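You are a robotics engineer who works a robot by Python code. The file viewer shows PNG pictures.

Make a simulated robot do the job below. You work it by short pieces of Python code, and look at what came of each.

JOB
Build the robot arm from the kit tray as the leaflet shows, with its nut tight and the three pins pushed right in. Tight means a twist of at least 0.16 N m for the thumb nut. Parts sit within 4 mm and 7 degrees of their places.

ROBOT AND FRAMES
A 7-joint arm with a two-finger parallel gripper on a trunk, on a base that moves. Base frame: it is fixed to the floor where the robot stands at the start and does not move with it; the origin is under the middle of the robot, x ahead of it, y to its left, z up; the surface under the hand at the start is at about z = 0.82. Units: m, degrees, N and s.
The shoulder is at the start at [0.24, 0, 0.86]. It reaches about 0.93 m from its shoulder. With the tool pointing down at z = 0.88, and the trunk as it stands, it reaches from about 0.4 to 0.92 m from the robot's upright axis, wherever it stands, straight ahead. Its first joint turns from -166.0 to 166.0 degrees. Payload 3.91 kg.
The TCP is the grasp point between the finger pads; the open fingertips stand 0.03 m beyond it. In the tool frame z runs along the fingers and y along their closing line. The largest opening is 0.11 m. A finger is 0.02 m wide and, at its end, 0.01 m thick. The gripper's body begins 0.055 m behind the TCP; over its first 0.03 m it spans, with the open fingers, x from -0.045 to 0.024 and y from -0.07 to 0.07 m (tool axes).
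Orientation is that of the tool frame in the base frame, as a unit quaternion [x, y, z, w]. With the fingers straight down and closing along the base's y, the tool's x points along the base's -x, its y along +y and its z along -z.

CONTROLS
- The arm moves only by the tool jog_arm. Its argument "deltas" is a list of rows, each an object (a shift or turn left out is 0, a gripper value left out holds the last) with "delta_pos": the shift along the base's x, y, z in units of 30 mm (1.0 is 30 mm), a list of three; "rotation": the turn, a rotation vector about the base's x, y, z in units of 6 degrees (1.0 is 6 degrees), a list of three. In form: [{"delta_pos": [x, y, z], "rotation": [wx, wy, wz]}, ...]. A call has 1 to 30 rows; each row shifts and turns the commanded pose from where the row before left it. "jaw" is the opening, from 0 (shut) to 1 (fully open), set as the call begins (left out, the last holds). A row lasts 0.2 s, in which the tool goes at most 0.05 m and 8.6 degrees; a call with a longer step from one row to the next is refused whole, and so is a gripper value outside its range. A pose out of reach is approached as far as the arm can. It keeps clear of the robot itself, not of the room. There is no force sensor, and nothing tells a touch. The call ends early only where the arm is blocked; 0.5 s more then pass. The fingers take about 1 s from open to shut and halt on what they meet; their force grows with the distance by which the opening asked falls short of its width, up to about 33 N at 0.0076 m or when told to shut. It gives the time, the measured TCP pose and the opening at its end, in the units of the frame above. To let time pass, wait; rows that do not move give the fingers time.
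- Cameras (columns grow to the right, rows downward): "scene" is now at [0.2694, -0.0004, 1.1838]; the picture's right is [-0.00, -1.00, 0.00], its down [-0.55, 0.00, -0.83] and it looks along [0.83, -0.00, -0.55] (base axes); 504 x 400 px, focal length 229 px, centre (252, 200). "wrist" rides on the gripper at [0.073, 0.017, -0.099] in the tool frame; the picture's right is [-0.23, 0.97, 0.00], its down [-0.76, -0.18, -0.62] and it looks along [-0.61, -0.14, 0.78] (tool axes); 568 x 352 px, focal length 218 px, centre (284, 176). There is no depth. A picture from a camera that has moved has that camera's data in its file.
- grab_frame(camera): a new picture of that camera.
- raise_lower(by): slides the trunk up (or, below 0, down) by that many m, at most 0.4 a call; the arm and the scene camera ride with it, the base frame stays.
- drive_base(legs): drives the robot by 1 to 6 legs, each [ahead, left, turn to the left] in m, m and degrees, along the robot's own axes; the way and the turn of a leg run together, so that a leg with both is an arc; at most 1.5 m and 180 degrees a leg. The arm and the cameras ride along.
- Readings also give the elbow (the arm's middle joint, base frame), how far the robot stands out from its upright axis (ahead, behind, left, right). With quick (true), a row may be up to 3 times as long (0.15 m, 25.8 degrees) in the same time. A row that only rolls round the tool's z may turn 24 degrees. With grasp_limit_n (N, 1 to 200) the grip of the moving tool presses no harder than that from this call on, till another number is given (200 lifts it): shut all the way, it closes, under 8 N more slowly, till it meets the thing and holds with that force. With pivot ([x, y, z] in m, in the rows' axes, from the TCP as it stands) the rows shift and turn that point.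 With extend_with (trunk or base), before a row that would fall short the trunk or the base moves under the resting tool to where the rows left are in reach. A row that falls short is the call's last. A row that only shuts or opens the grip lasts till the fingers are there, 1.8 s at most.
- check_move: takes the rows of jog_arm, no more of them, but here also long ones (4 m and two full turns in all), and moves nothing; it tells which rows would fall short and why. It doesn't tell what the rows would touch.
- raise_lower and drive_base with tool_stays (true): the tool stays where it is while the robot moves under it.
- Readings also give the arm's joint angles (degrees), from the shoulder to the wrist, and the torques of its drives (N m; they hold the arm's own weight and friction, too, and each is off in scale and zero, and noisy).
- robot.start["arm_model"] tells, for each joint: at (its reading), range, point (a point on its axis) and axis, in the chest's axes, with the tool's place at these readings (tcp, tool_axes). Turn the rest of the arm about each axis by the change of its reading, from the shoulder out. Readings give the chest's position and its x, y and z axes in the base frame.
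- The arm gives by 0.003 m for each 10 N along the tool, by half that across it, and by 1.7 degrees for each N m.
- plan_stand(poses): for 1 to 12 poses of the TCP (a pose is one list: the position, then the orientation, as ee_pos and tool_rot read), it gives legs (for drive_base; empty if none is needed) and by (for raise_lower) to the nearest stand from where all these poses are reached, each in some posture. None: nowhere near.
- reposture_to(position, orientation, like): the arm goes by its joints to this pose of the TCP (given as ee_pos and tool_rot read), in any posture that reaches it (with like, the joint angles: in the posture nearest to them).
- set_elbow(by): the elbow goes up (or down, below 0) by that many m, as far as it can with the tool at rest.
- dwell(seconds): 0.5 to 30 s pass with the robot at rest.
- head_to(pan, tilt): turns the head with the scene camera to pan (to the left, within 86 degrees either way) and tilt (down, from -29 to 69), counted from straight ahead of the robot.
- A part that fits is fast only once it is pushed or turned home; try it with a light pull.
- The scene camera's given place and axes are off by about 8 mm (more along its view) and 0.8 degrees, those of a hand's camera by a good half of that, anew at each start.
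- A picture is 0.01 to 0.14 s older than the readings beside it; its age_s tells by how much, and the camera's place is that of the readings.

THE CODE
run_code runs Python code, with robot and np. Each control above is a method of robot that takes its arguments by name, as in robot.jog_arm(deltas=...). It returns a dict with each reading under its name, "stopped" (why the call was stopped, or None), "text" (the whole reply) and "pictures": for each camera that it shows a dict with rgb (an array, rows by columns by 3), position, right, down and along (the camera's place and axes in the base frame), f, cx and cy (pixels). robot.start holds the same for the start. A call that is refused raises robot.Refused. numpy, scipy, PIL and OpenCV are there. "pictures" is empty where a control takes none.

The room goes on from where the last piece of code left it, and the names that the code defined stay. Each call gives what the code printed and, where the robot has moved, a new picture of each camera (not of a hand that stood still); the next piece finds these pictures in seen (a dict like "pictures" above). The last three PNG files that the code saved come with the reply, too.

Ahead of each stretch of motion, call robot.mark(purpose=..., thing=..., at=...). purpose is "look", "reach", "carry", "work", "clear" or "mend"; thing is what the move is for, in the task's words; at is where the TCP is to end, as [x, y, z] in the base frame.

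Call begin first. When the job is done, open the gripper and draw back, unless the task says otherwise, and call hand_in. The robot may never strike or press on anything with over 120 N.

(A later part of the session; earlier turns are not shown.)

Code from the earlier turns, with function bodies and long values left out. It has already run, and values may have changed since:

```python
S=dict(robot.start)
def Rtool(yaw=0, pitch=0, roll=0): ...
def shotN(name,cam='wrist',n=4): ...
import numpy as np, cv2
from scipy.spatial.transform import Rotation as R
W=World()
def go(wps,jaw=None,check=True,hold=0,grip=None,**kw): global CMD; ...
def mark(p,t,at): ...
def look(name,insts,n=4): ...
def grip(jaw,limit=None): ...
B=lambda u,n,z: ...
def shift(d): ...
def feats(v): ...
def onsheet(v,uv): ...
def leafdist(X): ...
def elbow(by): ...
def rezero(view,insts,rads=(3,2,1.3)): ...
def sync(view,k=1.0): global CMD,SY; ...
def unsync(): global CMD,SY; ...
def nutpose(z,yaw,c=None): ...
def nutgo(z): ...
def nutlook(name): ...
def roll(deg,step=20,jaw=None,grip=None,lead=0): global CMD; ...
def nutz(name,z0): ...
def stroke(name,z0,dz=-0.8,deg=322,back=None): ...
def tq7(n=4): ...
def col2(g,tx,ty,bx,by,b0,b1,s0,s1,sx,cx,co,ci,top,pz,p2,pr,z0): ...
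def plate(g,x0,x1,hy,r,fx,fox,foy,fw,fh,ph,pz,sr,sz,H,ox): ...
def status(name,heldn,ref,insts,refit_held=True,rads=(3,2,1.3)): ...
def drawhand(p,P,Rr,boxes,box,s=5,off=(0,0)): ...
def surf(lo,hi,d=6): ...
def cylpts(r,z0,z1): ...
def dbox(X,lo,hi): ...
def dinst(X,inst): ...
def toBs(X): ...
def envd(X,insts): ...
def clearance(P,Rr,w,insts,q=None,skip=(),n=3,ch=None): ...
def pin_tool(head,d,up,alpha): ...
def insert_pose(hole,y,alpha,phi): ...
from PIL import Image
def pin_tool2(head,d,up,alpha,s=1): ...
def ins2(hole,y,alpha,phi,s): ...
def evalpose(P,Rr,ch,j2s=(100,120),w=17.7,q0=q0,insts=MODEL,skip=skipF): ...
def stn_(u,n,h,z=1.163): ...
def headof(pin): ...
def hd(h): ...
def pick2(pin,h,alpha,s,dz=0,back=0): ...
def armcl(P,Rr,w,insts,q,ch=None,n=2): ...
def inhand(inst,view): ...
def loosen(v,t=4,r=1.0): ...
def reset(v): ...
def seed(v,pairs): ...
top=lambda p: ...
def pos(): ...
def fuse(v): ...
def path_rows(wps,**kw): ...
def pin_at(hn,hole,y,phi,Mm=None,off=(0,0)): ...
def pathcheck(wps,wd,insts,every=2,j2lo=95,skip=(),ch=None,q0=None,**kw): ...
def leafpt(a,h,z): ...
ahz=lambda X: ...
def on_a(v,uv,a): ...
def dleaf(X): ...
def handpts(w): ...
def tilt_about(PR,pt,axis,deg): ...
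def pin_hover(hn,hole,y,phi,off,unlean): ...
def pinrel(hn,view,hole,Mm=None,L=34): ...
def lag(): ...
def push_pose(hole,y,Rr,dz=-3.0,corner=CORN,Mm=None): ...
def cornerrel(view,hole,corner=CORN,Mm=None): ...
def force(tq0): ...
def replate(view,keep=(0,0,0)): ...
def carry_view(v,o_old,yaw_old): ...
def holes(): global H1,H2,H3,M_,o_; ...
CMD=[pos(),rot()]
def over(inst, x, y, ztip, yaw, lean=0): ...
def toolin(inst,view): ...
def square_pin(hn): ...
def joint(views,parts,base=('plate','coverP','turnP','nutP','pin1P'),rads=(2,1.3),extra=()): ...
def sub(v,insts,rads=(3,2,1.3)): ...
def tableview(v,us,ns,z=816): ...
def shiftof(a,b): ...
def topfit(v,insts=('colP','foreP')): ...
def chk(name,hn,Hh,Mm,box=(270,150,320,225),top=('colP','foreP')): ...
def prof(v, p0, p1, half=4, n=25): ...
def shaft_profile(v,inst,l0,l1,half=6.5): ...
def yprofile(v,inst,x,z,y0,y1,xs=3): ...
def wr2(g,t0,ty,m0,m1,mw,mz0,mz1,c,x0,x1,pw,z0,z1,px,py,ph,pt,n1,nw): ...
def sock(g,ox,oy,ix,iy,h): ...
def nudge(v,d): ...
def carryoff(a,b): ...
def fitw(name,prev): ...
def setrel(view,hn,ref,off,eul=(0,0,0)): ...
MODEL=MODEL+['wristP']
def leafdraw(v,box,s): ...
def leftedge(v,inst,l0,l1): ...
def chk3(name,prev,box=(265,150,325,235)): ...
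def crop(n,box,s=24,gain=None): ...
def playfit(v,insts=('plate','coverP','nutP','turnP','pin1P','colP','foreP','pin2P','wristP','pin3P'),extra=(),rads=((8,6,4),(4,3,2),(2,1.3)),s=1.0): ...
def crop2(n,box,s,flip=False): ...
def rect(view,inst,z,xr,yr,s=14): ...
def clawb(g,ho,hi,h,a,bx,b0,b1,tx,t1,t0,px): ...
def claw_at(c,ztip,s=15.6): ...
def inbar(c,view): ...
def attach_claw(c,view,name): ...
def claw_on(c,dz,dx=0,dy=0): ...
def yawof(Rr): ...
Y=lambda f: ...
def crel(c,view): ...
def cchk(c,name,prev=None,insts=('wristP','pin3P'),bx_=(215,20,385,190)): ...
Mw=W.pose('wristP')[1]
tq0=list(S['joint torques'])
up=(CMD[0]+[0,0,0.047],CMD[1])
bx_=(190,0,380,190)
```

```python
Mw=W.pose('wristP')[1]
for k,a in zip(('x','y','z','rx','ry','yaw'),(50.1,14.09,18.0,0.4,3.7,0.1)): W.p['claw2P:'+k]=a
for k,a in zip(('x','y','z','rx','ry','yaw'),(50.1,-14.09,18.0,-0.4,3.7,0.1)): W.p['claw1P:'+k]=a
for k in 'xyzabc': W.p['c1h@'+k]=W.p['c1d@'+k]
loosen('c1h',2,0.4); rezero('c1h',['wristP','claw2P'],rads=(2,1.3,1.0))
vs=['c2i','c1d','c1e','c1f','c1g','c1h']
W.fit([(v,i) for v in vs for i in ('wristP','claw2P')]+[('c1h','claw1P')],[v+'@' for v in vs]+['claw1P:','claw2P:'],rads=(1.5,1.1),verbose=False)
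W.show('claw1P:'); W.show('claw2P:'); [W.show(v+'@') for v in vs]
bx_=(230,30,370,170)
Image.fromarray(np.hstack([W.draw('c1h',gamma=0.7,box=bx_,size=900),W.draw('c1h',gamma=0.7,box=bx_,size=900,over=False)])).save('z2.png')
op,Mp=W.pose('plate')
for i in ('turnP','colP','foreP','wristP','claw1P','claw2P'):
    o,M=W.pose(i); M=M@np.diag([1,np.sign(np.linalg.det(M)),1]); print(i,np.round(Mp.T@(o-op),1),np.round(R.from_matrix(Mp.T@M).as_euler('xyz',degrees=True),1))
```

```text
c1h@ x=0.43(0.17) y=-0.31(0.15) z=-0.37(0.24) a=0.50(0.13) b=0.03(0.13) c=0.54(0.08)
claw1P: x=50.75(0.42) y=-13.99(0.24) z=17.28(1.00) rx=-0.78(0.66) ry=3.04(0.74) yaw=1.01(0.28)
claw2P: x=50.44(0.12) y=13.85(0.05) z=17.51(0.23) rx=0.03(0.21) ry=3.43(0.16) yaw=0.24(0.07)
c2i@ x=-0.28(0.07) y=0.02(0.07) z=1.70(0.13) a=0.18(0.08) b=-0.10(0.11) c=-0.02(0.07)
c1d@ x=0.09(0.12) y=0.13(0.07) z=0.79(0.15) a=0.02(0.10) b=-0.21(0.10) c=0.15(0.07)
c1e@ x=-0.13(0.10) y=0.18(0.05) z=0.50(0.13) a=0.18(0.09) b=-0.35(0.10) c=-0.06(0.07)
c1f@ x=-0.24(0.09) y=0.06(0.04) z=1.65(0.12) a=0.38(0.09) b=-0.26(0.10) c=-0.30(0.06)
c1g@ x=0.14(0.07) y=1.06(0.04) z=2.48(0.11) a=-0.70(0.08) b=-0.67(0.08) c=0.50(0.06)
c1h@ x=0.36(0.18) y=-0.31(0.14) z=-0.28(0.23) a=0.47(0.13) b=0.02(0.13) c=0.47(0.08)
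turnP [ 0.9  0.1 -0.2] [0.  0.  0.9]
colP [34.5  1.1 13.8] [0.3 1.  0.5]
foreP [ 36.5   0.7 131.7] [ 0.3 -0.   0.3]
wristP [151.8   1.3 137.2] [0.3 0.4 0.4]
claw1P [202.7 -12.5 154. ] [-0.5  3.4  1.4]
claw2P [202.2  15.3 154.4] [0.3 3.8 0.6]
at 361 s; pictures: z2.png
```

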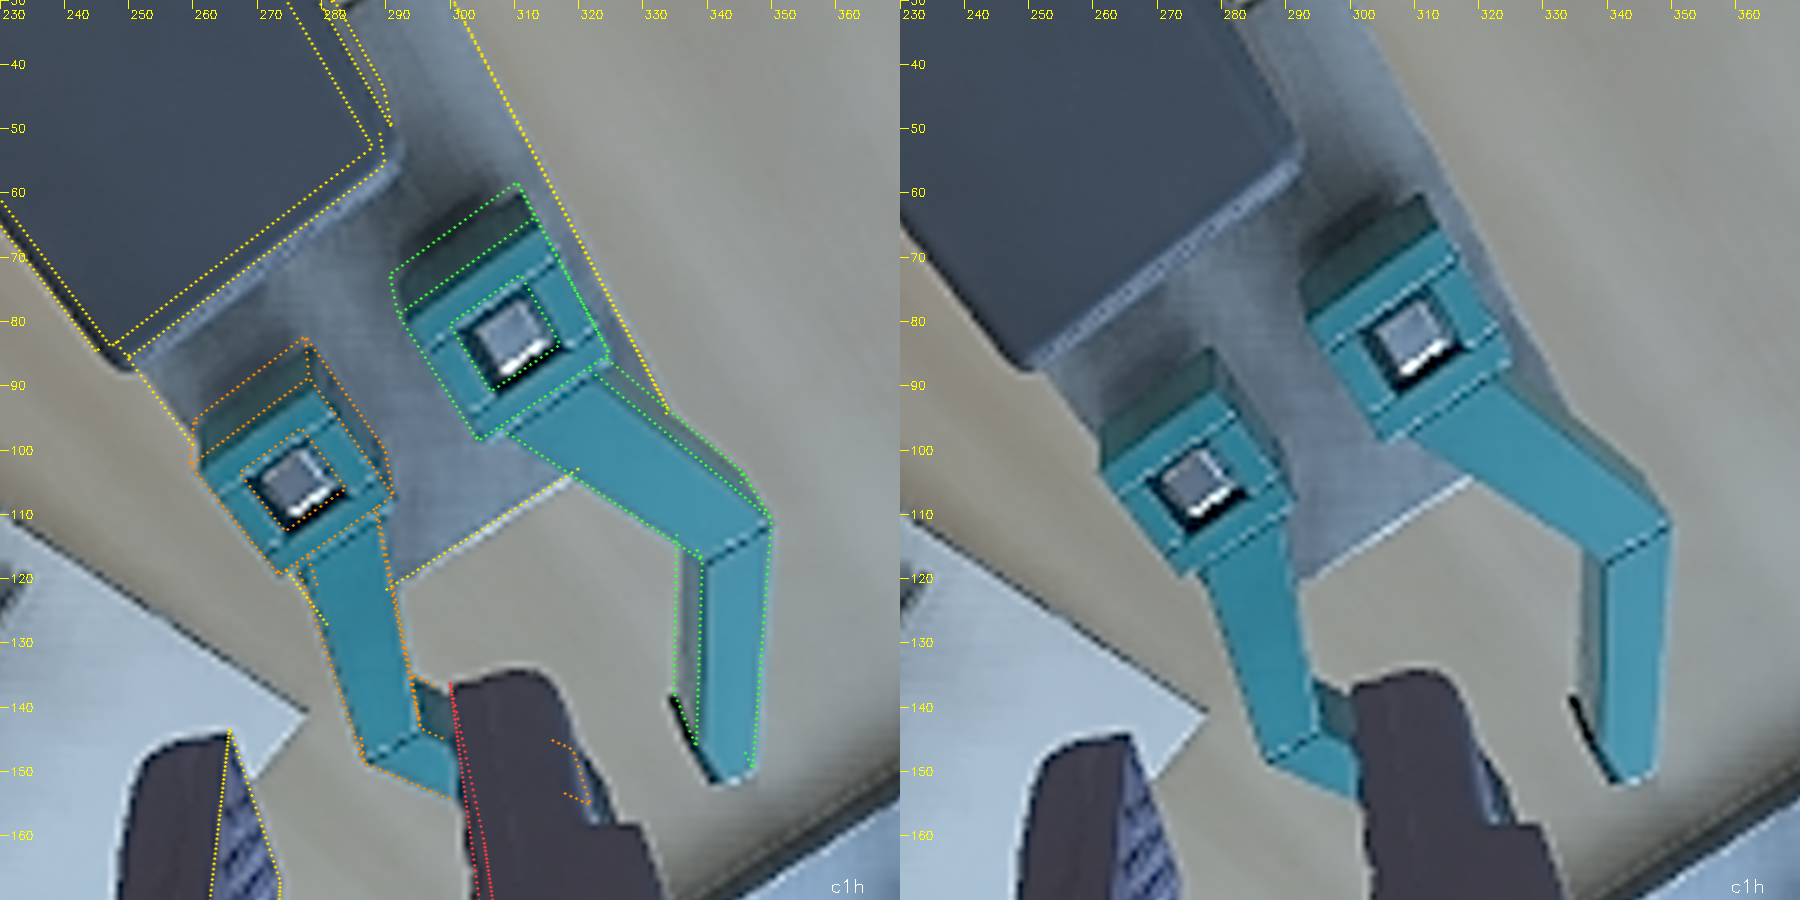

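```python
nudge('c1h',Mw@[-1.1,0,0])
for k,a in zip(('x','y','z','rx','ry','yaw'),(50.44,-13.85,17.5,0,3.4,0.2)): W.p['claw1P:'+k]=a
rezero('c1h',['wristP','claw2P'],rads=(1.3,1.0))
W.fit([('c1h','claw1P')],['claw1P:'],rads=(1.5,1.1),verbose=False); W.show('claw1P:')
Image.fromarray(W.draw('c1h',gamma=0.7,box=bx_,size=900)).save('z2.png')
unsync()
y0=yawof(CMD[1])%360
End=(B(590,345,1190),Rtool(y0,0))
wps=[(CMD[0]+[0,0,0.05],CMD[1]),End]
rows=pathcheck(wps,110,MODEL,every=1)
```

```text
c1h@ x=-0.45(0.17) y=1.34(0.11) z=-0.03(0.21) a=-0.00(0.11) b=-0.27(0.12) c=0.34(0.07)
claw1P: x=50.45(0.36) y=-14.01(0.22) z=17.11(0.87) rx=-0.30(0.62) ry=4.39(0.65) yaw=0.16(0.23)
0 [459, 377, 1100] [-63, 110, 79, 118, 68, 90, -121] 121 | low [-58, 95, 70, 118, 76, 105, -125] 0.0 [(54, 'fing', 'claw2P'), (60, 'fing', 'wristP')]
1 [468, 375, 1131] [-62, 112, 76, 116, 64, 92, -121] 123 | low [-55, 95, 65, 116, 74, 110, -127] 0.0 [(71, 'upper', 'leaf'), (80, 'forearm', 'leaf')]
2 [497, 368, 1148] [-58, 114, 74, 115, 62, 93, -124] 130 | low [-50, 95, 63, 115, 73, 112, -132] 0.0 [(70, 'upper', 'leaf'), (75, 'fing', 'leaf')]
3 [529, 360, 1162] [-54, 117, 73, 114, 59, 93, -128] 138 | low [-45, 95, 60, 114, 72, 114, -138] 0.0 [(69, 'upper', 'leaf'), (72, 'fing', 'leaf')]
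4 [561, 352, 1177] [-50, 119, 73, 113, 57, 93, -131] 145 | low [-40, 97, 59, 113, 71, 115, -142] 0.0 [(74, 'fing', 'leaf'), (75, 'upper', 'leaf')]
5 [582, 347, 1186] [-47, 120, 73, 111, 56, 93, -133] 150 | low [-37, 98, 59, 111, 70, 115, -145] 0.0 [(81, 'fing', 'leaf'), (81, 'upper', 'leaf')]
6 [590, 345, 1190] [-46, 121, 73, 111, 55, 93, -134] 152 | low [-35, 99, 59, 111, 69, 115, -146] 0.0 [(83, 'upper', 'leaf'), (85, 'fing', 'leaf')]
at 361 s; pictures: z2.png
```

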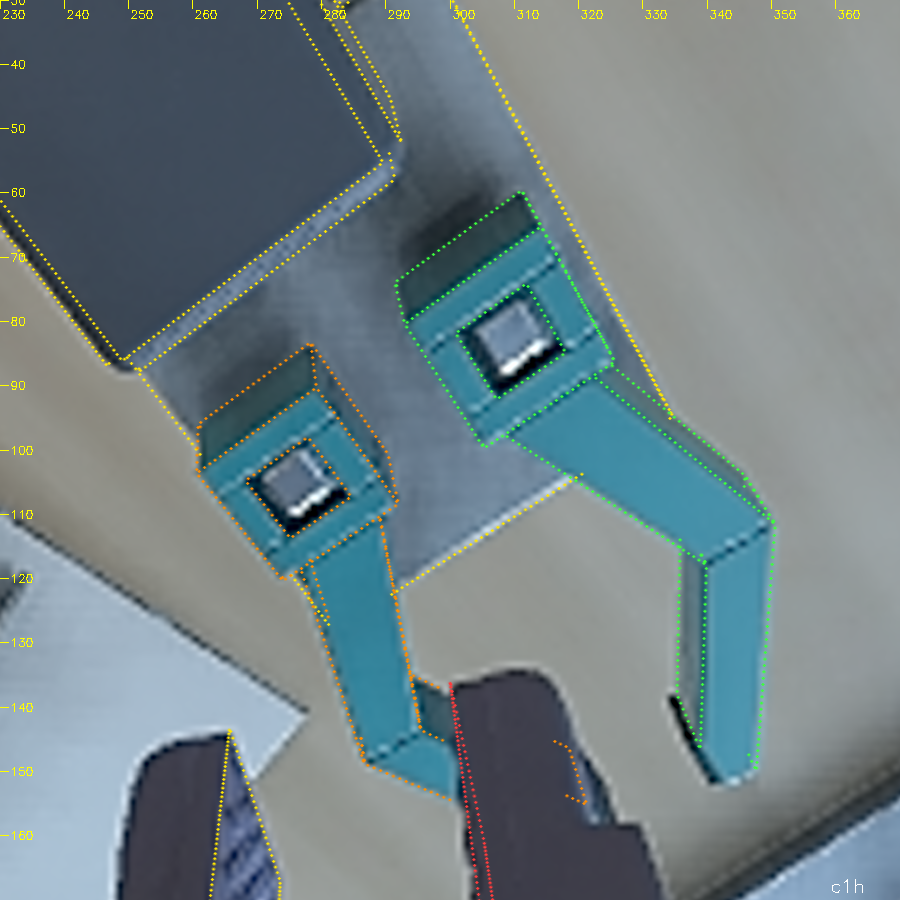

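```python
mark('clear','robot arm model',End[0])
go(wps,jaw=1.0)
p=shotN('fin',cam='scene',n=12)
Image.fromarray(crop2('fin',(135,145,300,235),10)).save('z2.png')
a=crop2('L1',(180,35,360,150),7,True); Image.fromarray(a).save('z3.png')
print(S['width'])
```

```text
rows 7 err mm [-0.6  0.5 -1.8] deg [-0.08 -0.08 -0.44] B [ 589.3  344.7 1188.2] w 0.1098 q [-43.5, 114.3, 68.9, 111.0, 59.4, 99.0, -137.5] clear [0.189, 0.239, 0.215]
0.1098
at 363 s; pictures: scene, wrist, z2.png, z3.png
```

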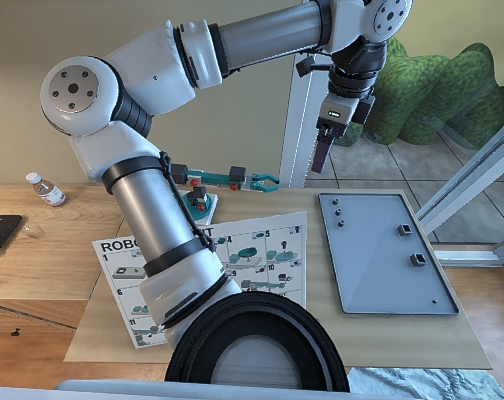

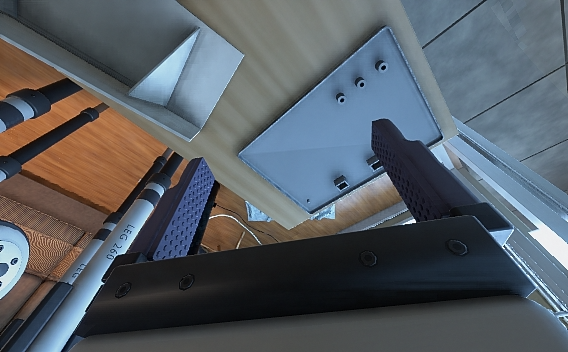

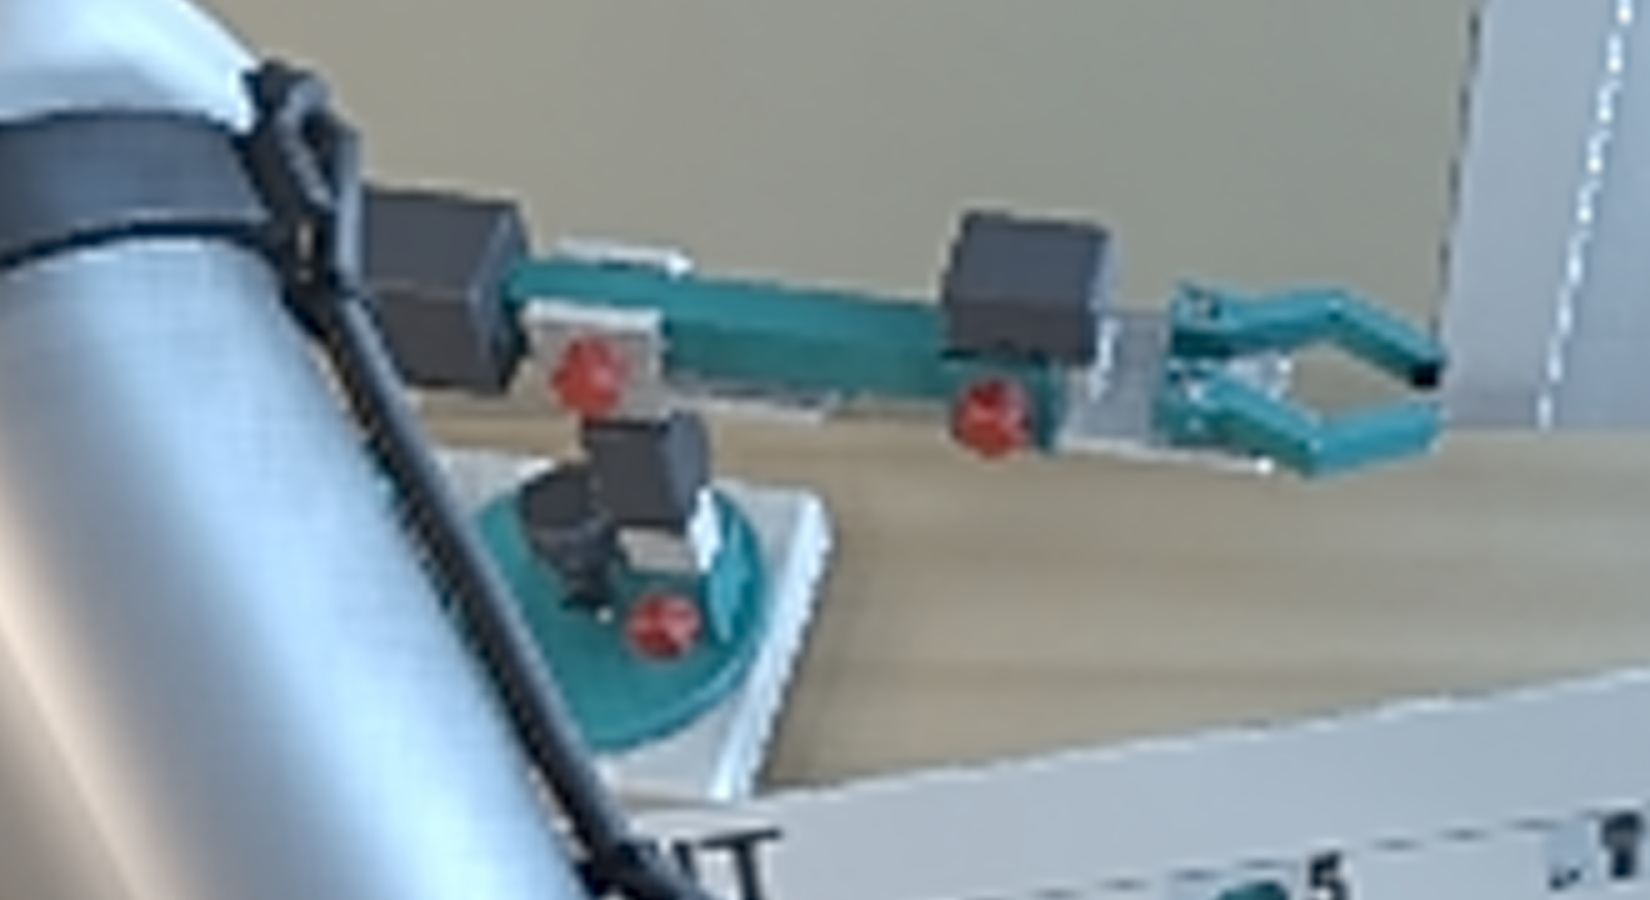

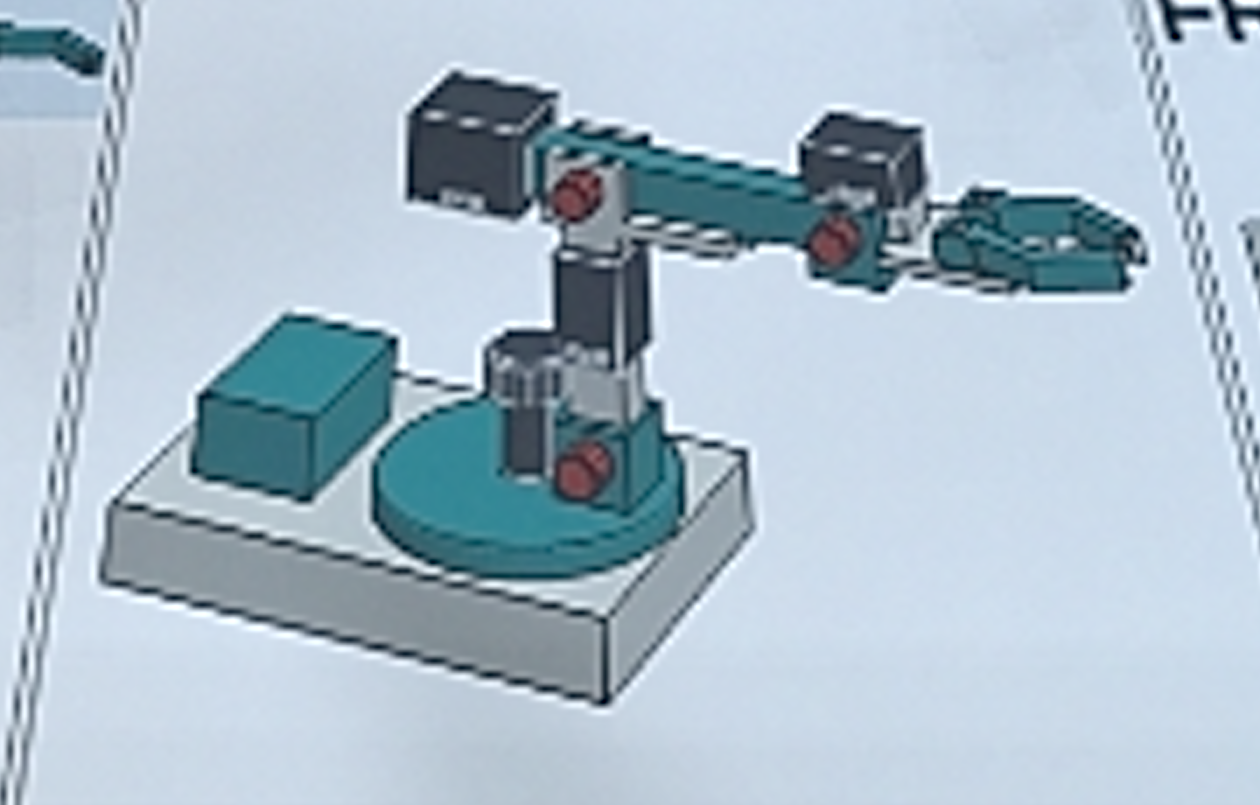

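Request:
hand_in()

```text
Handed in.
```

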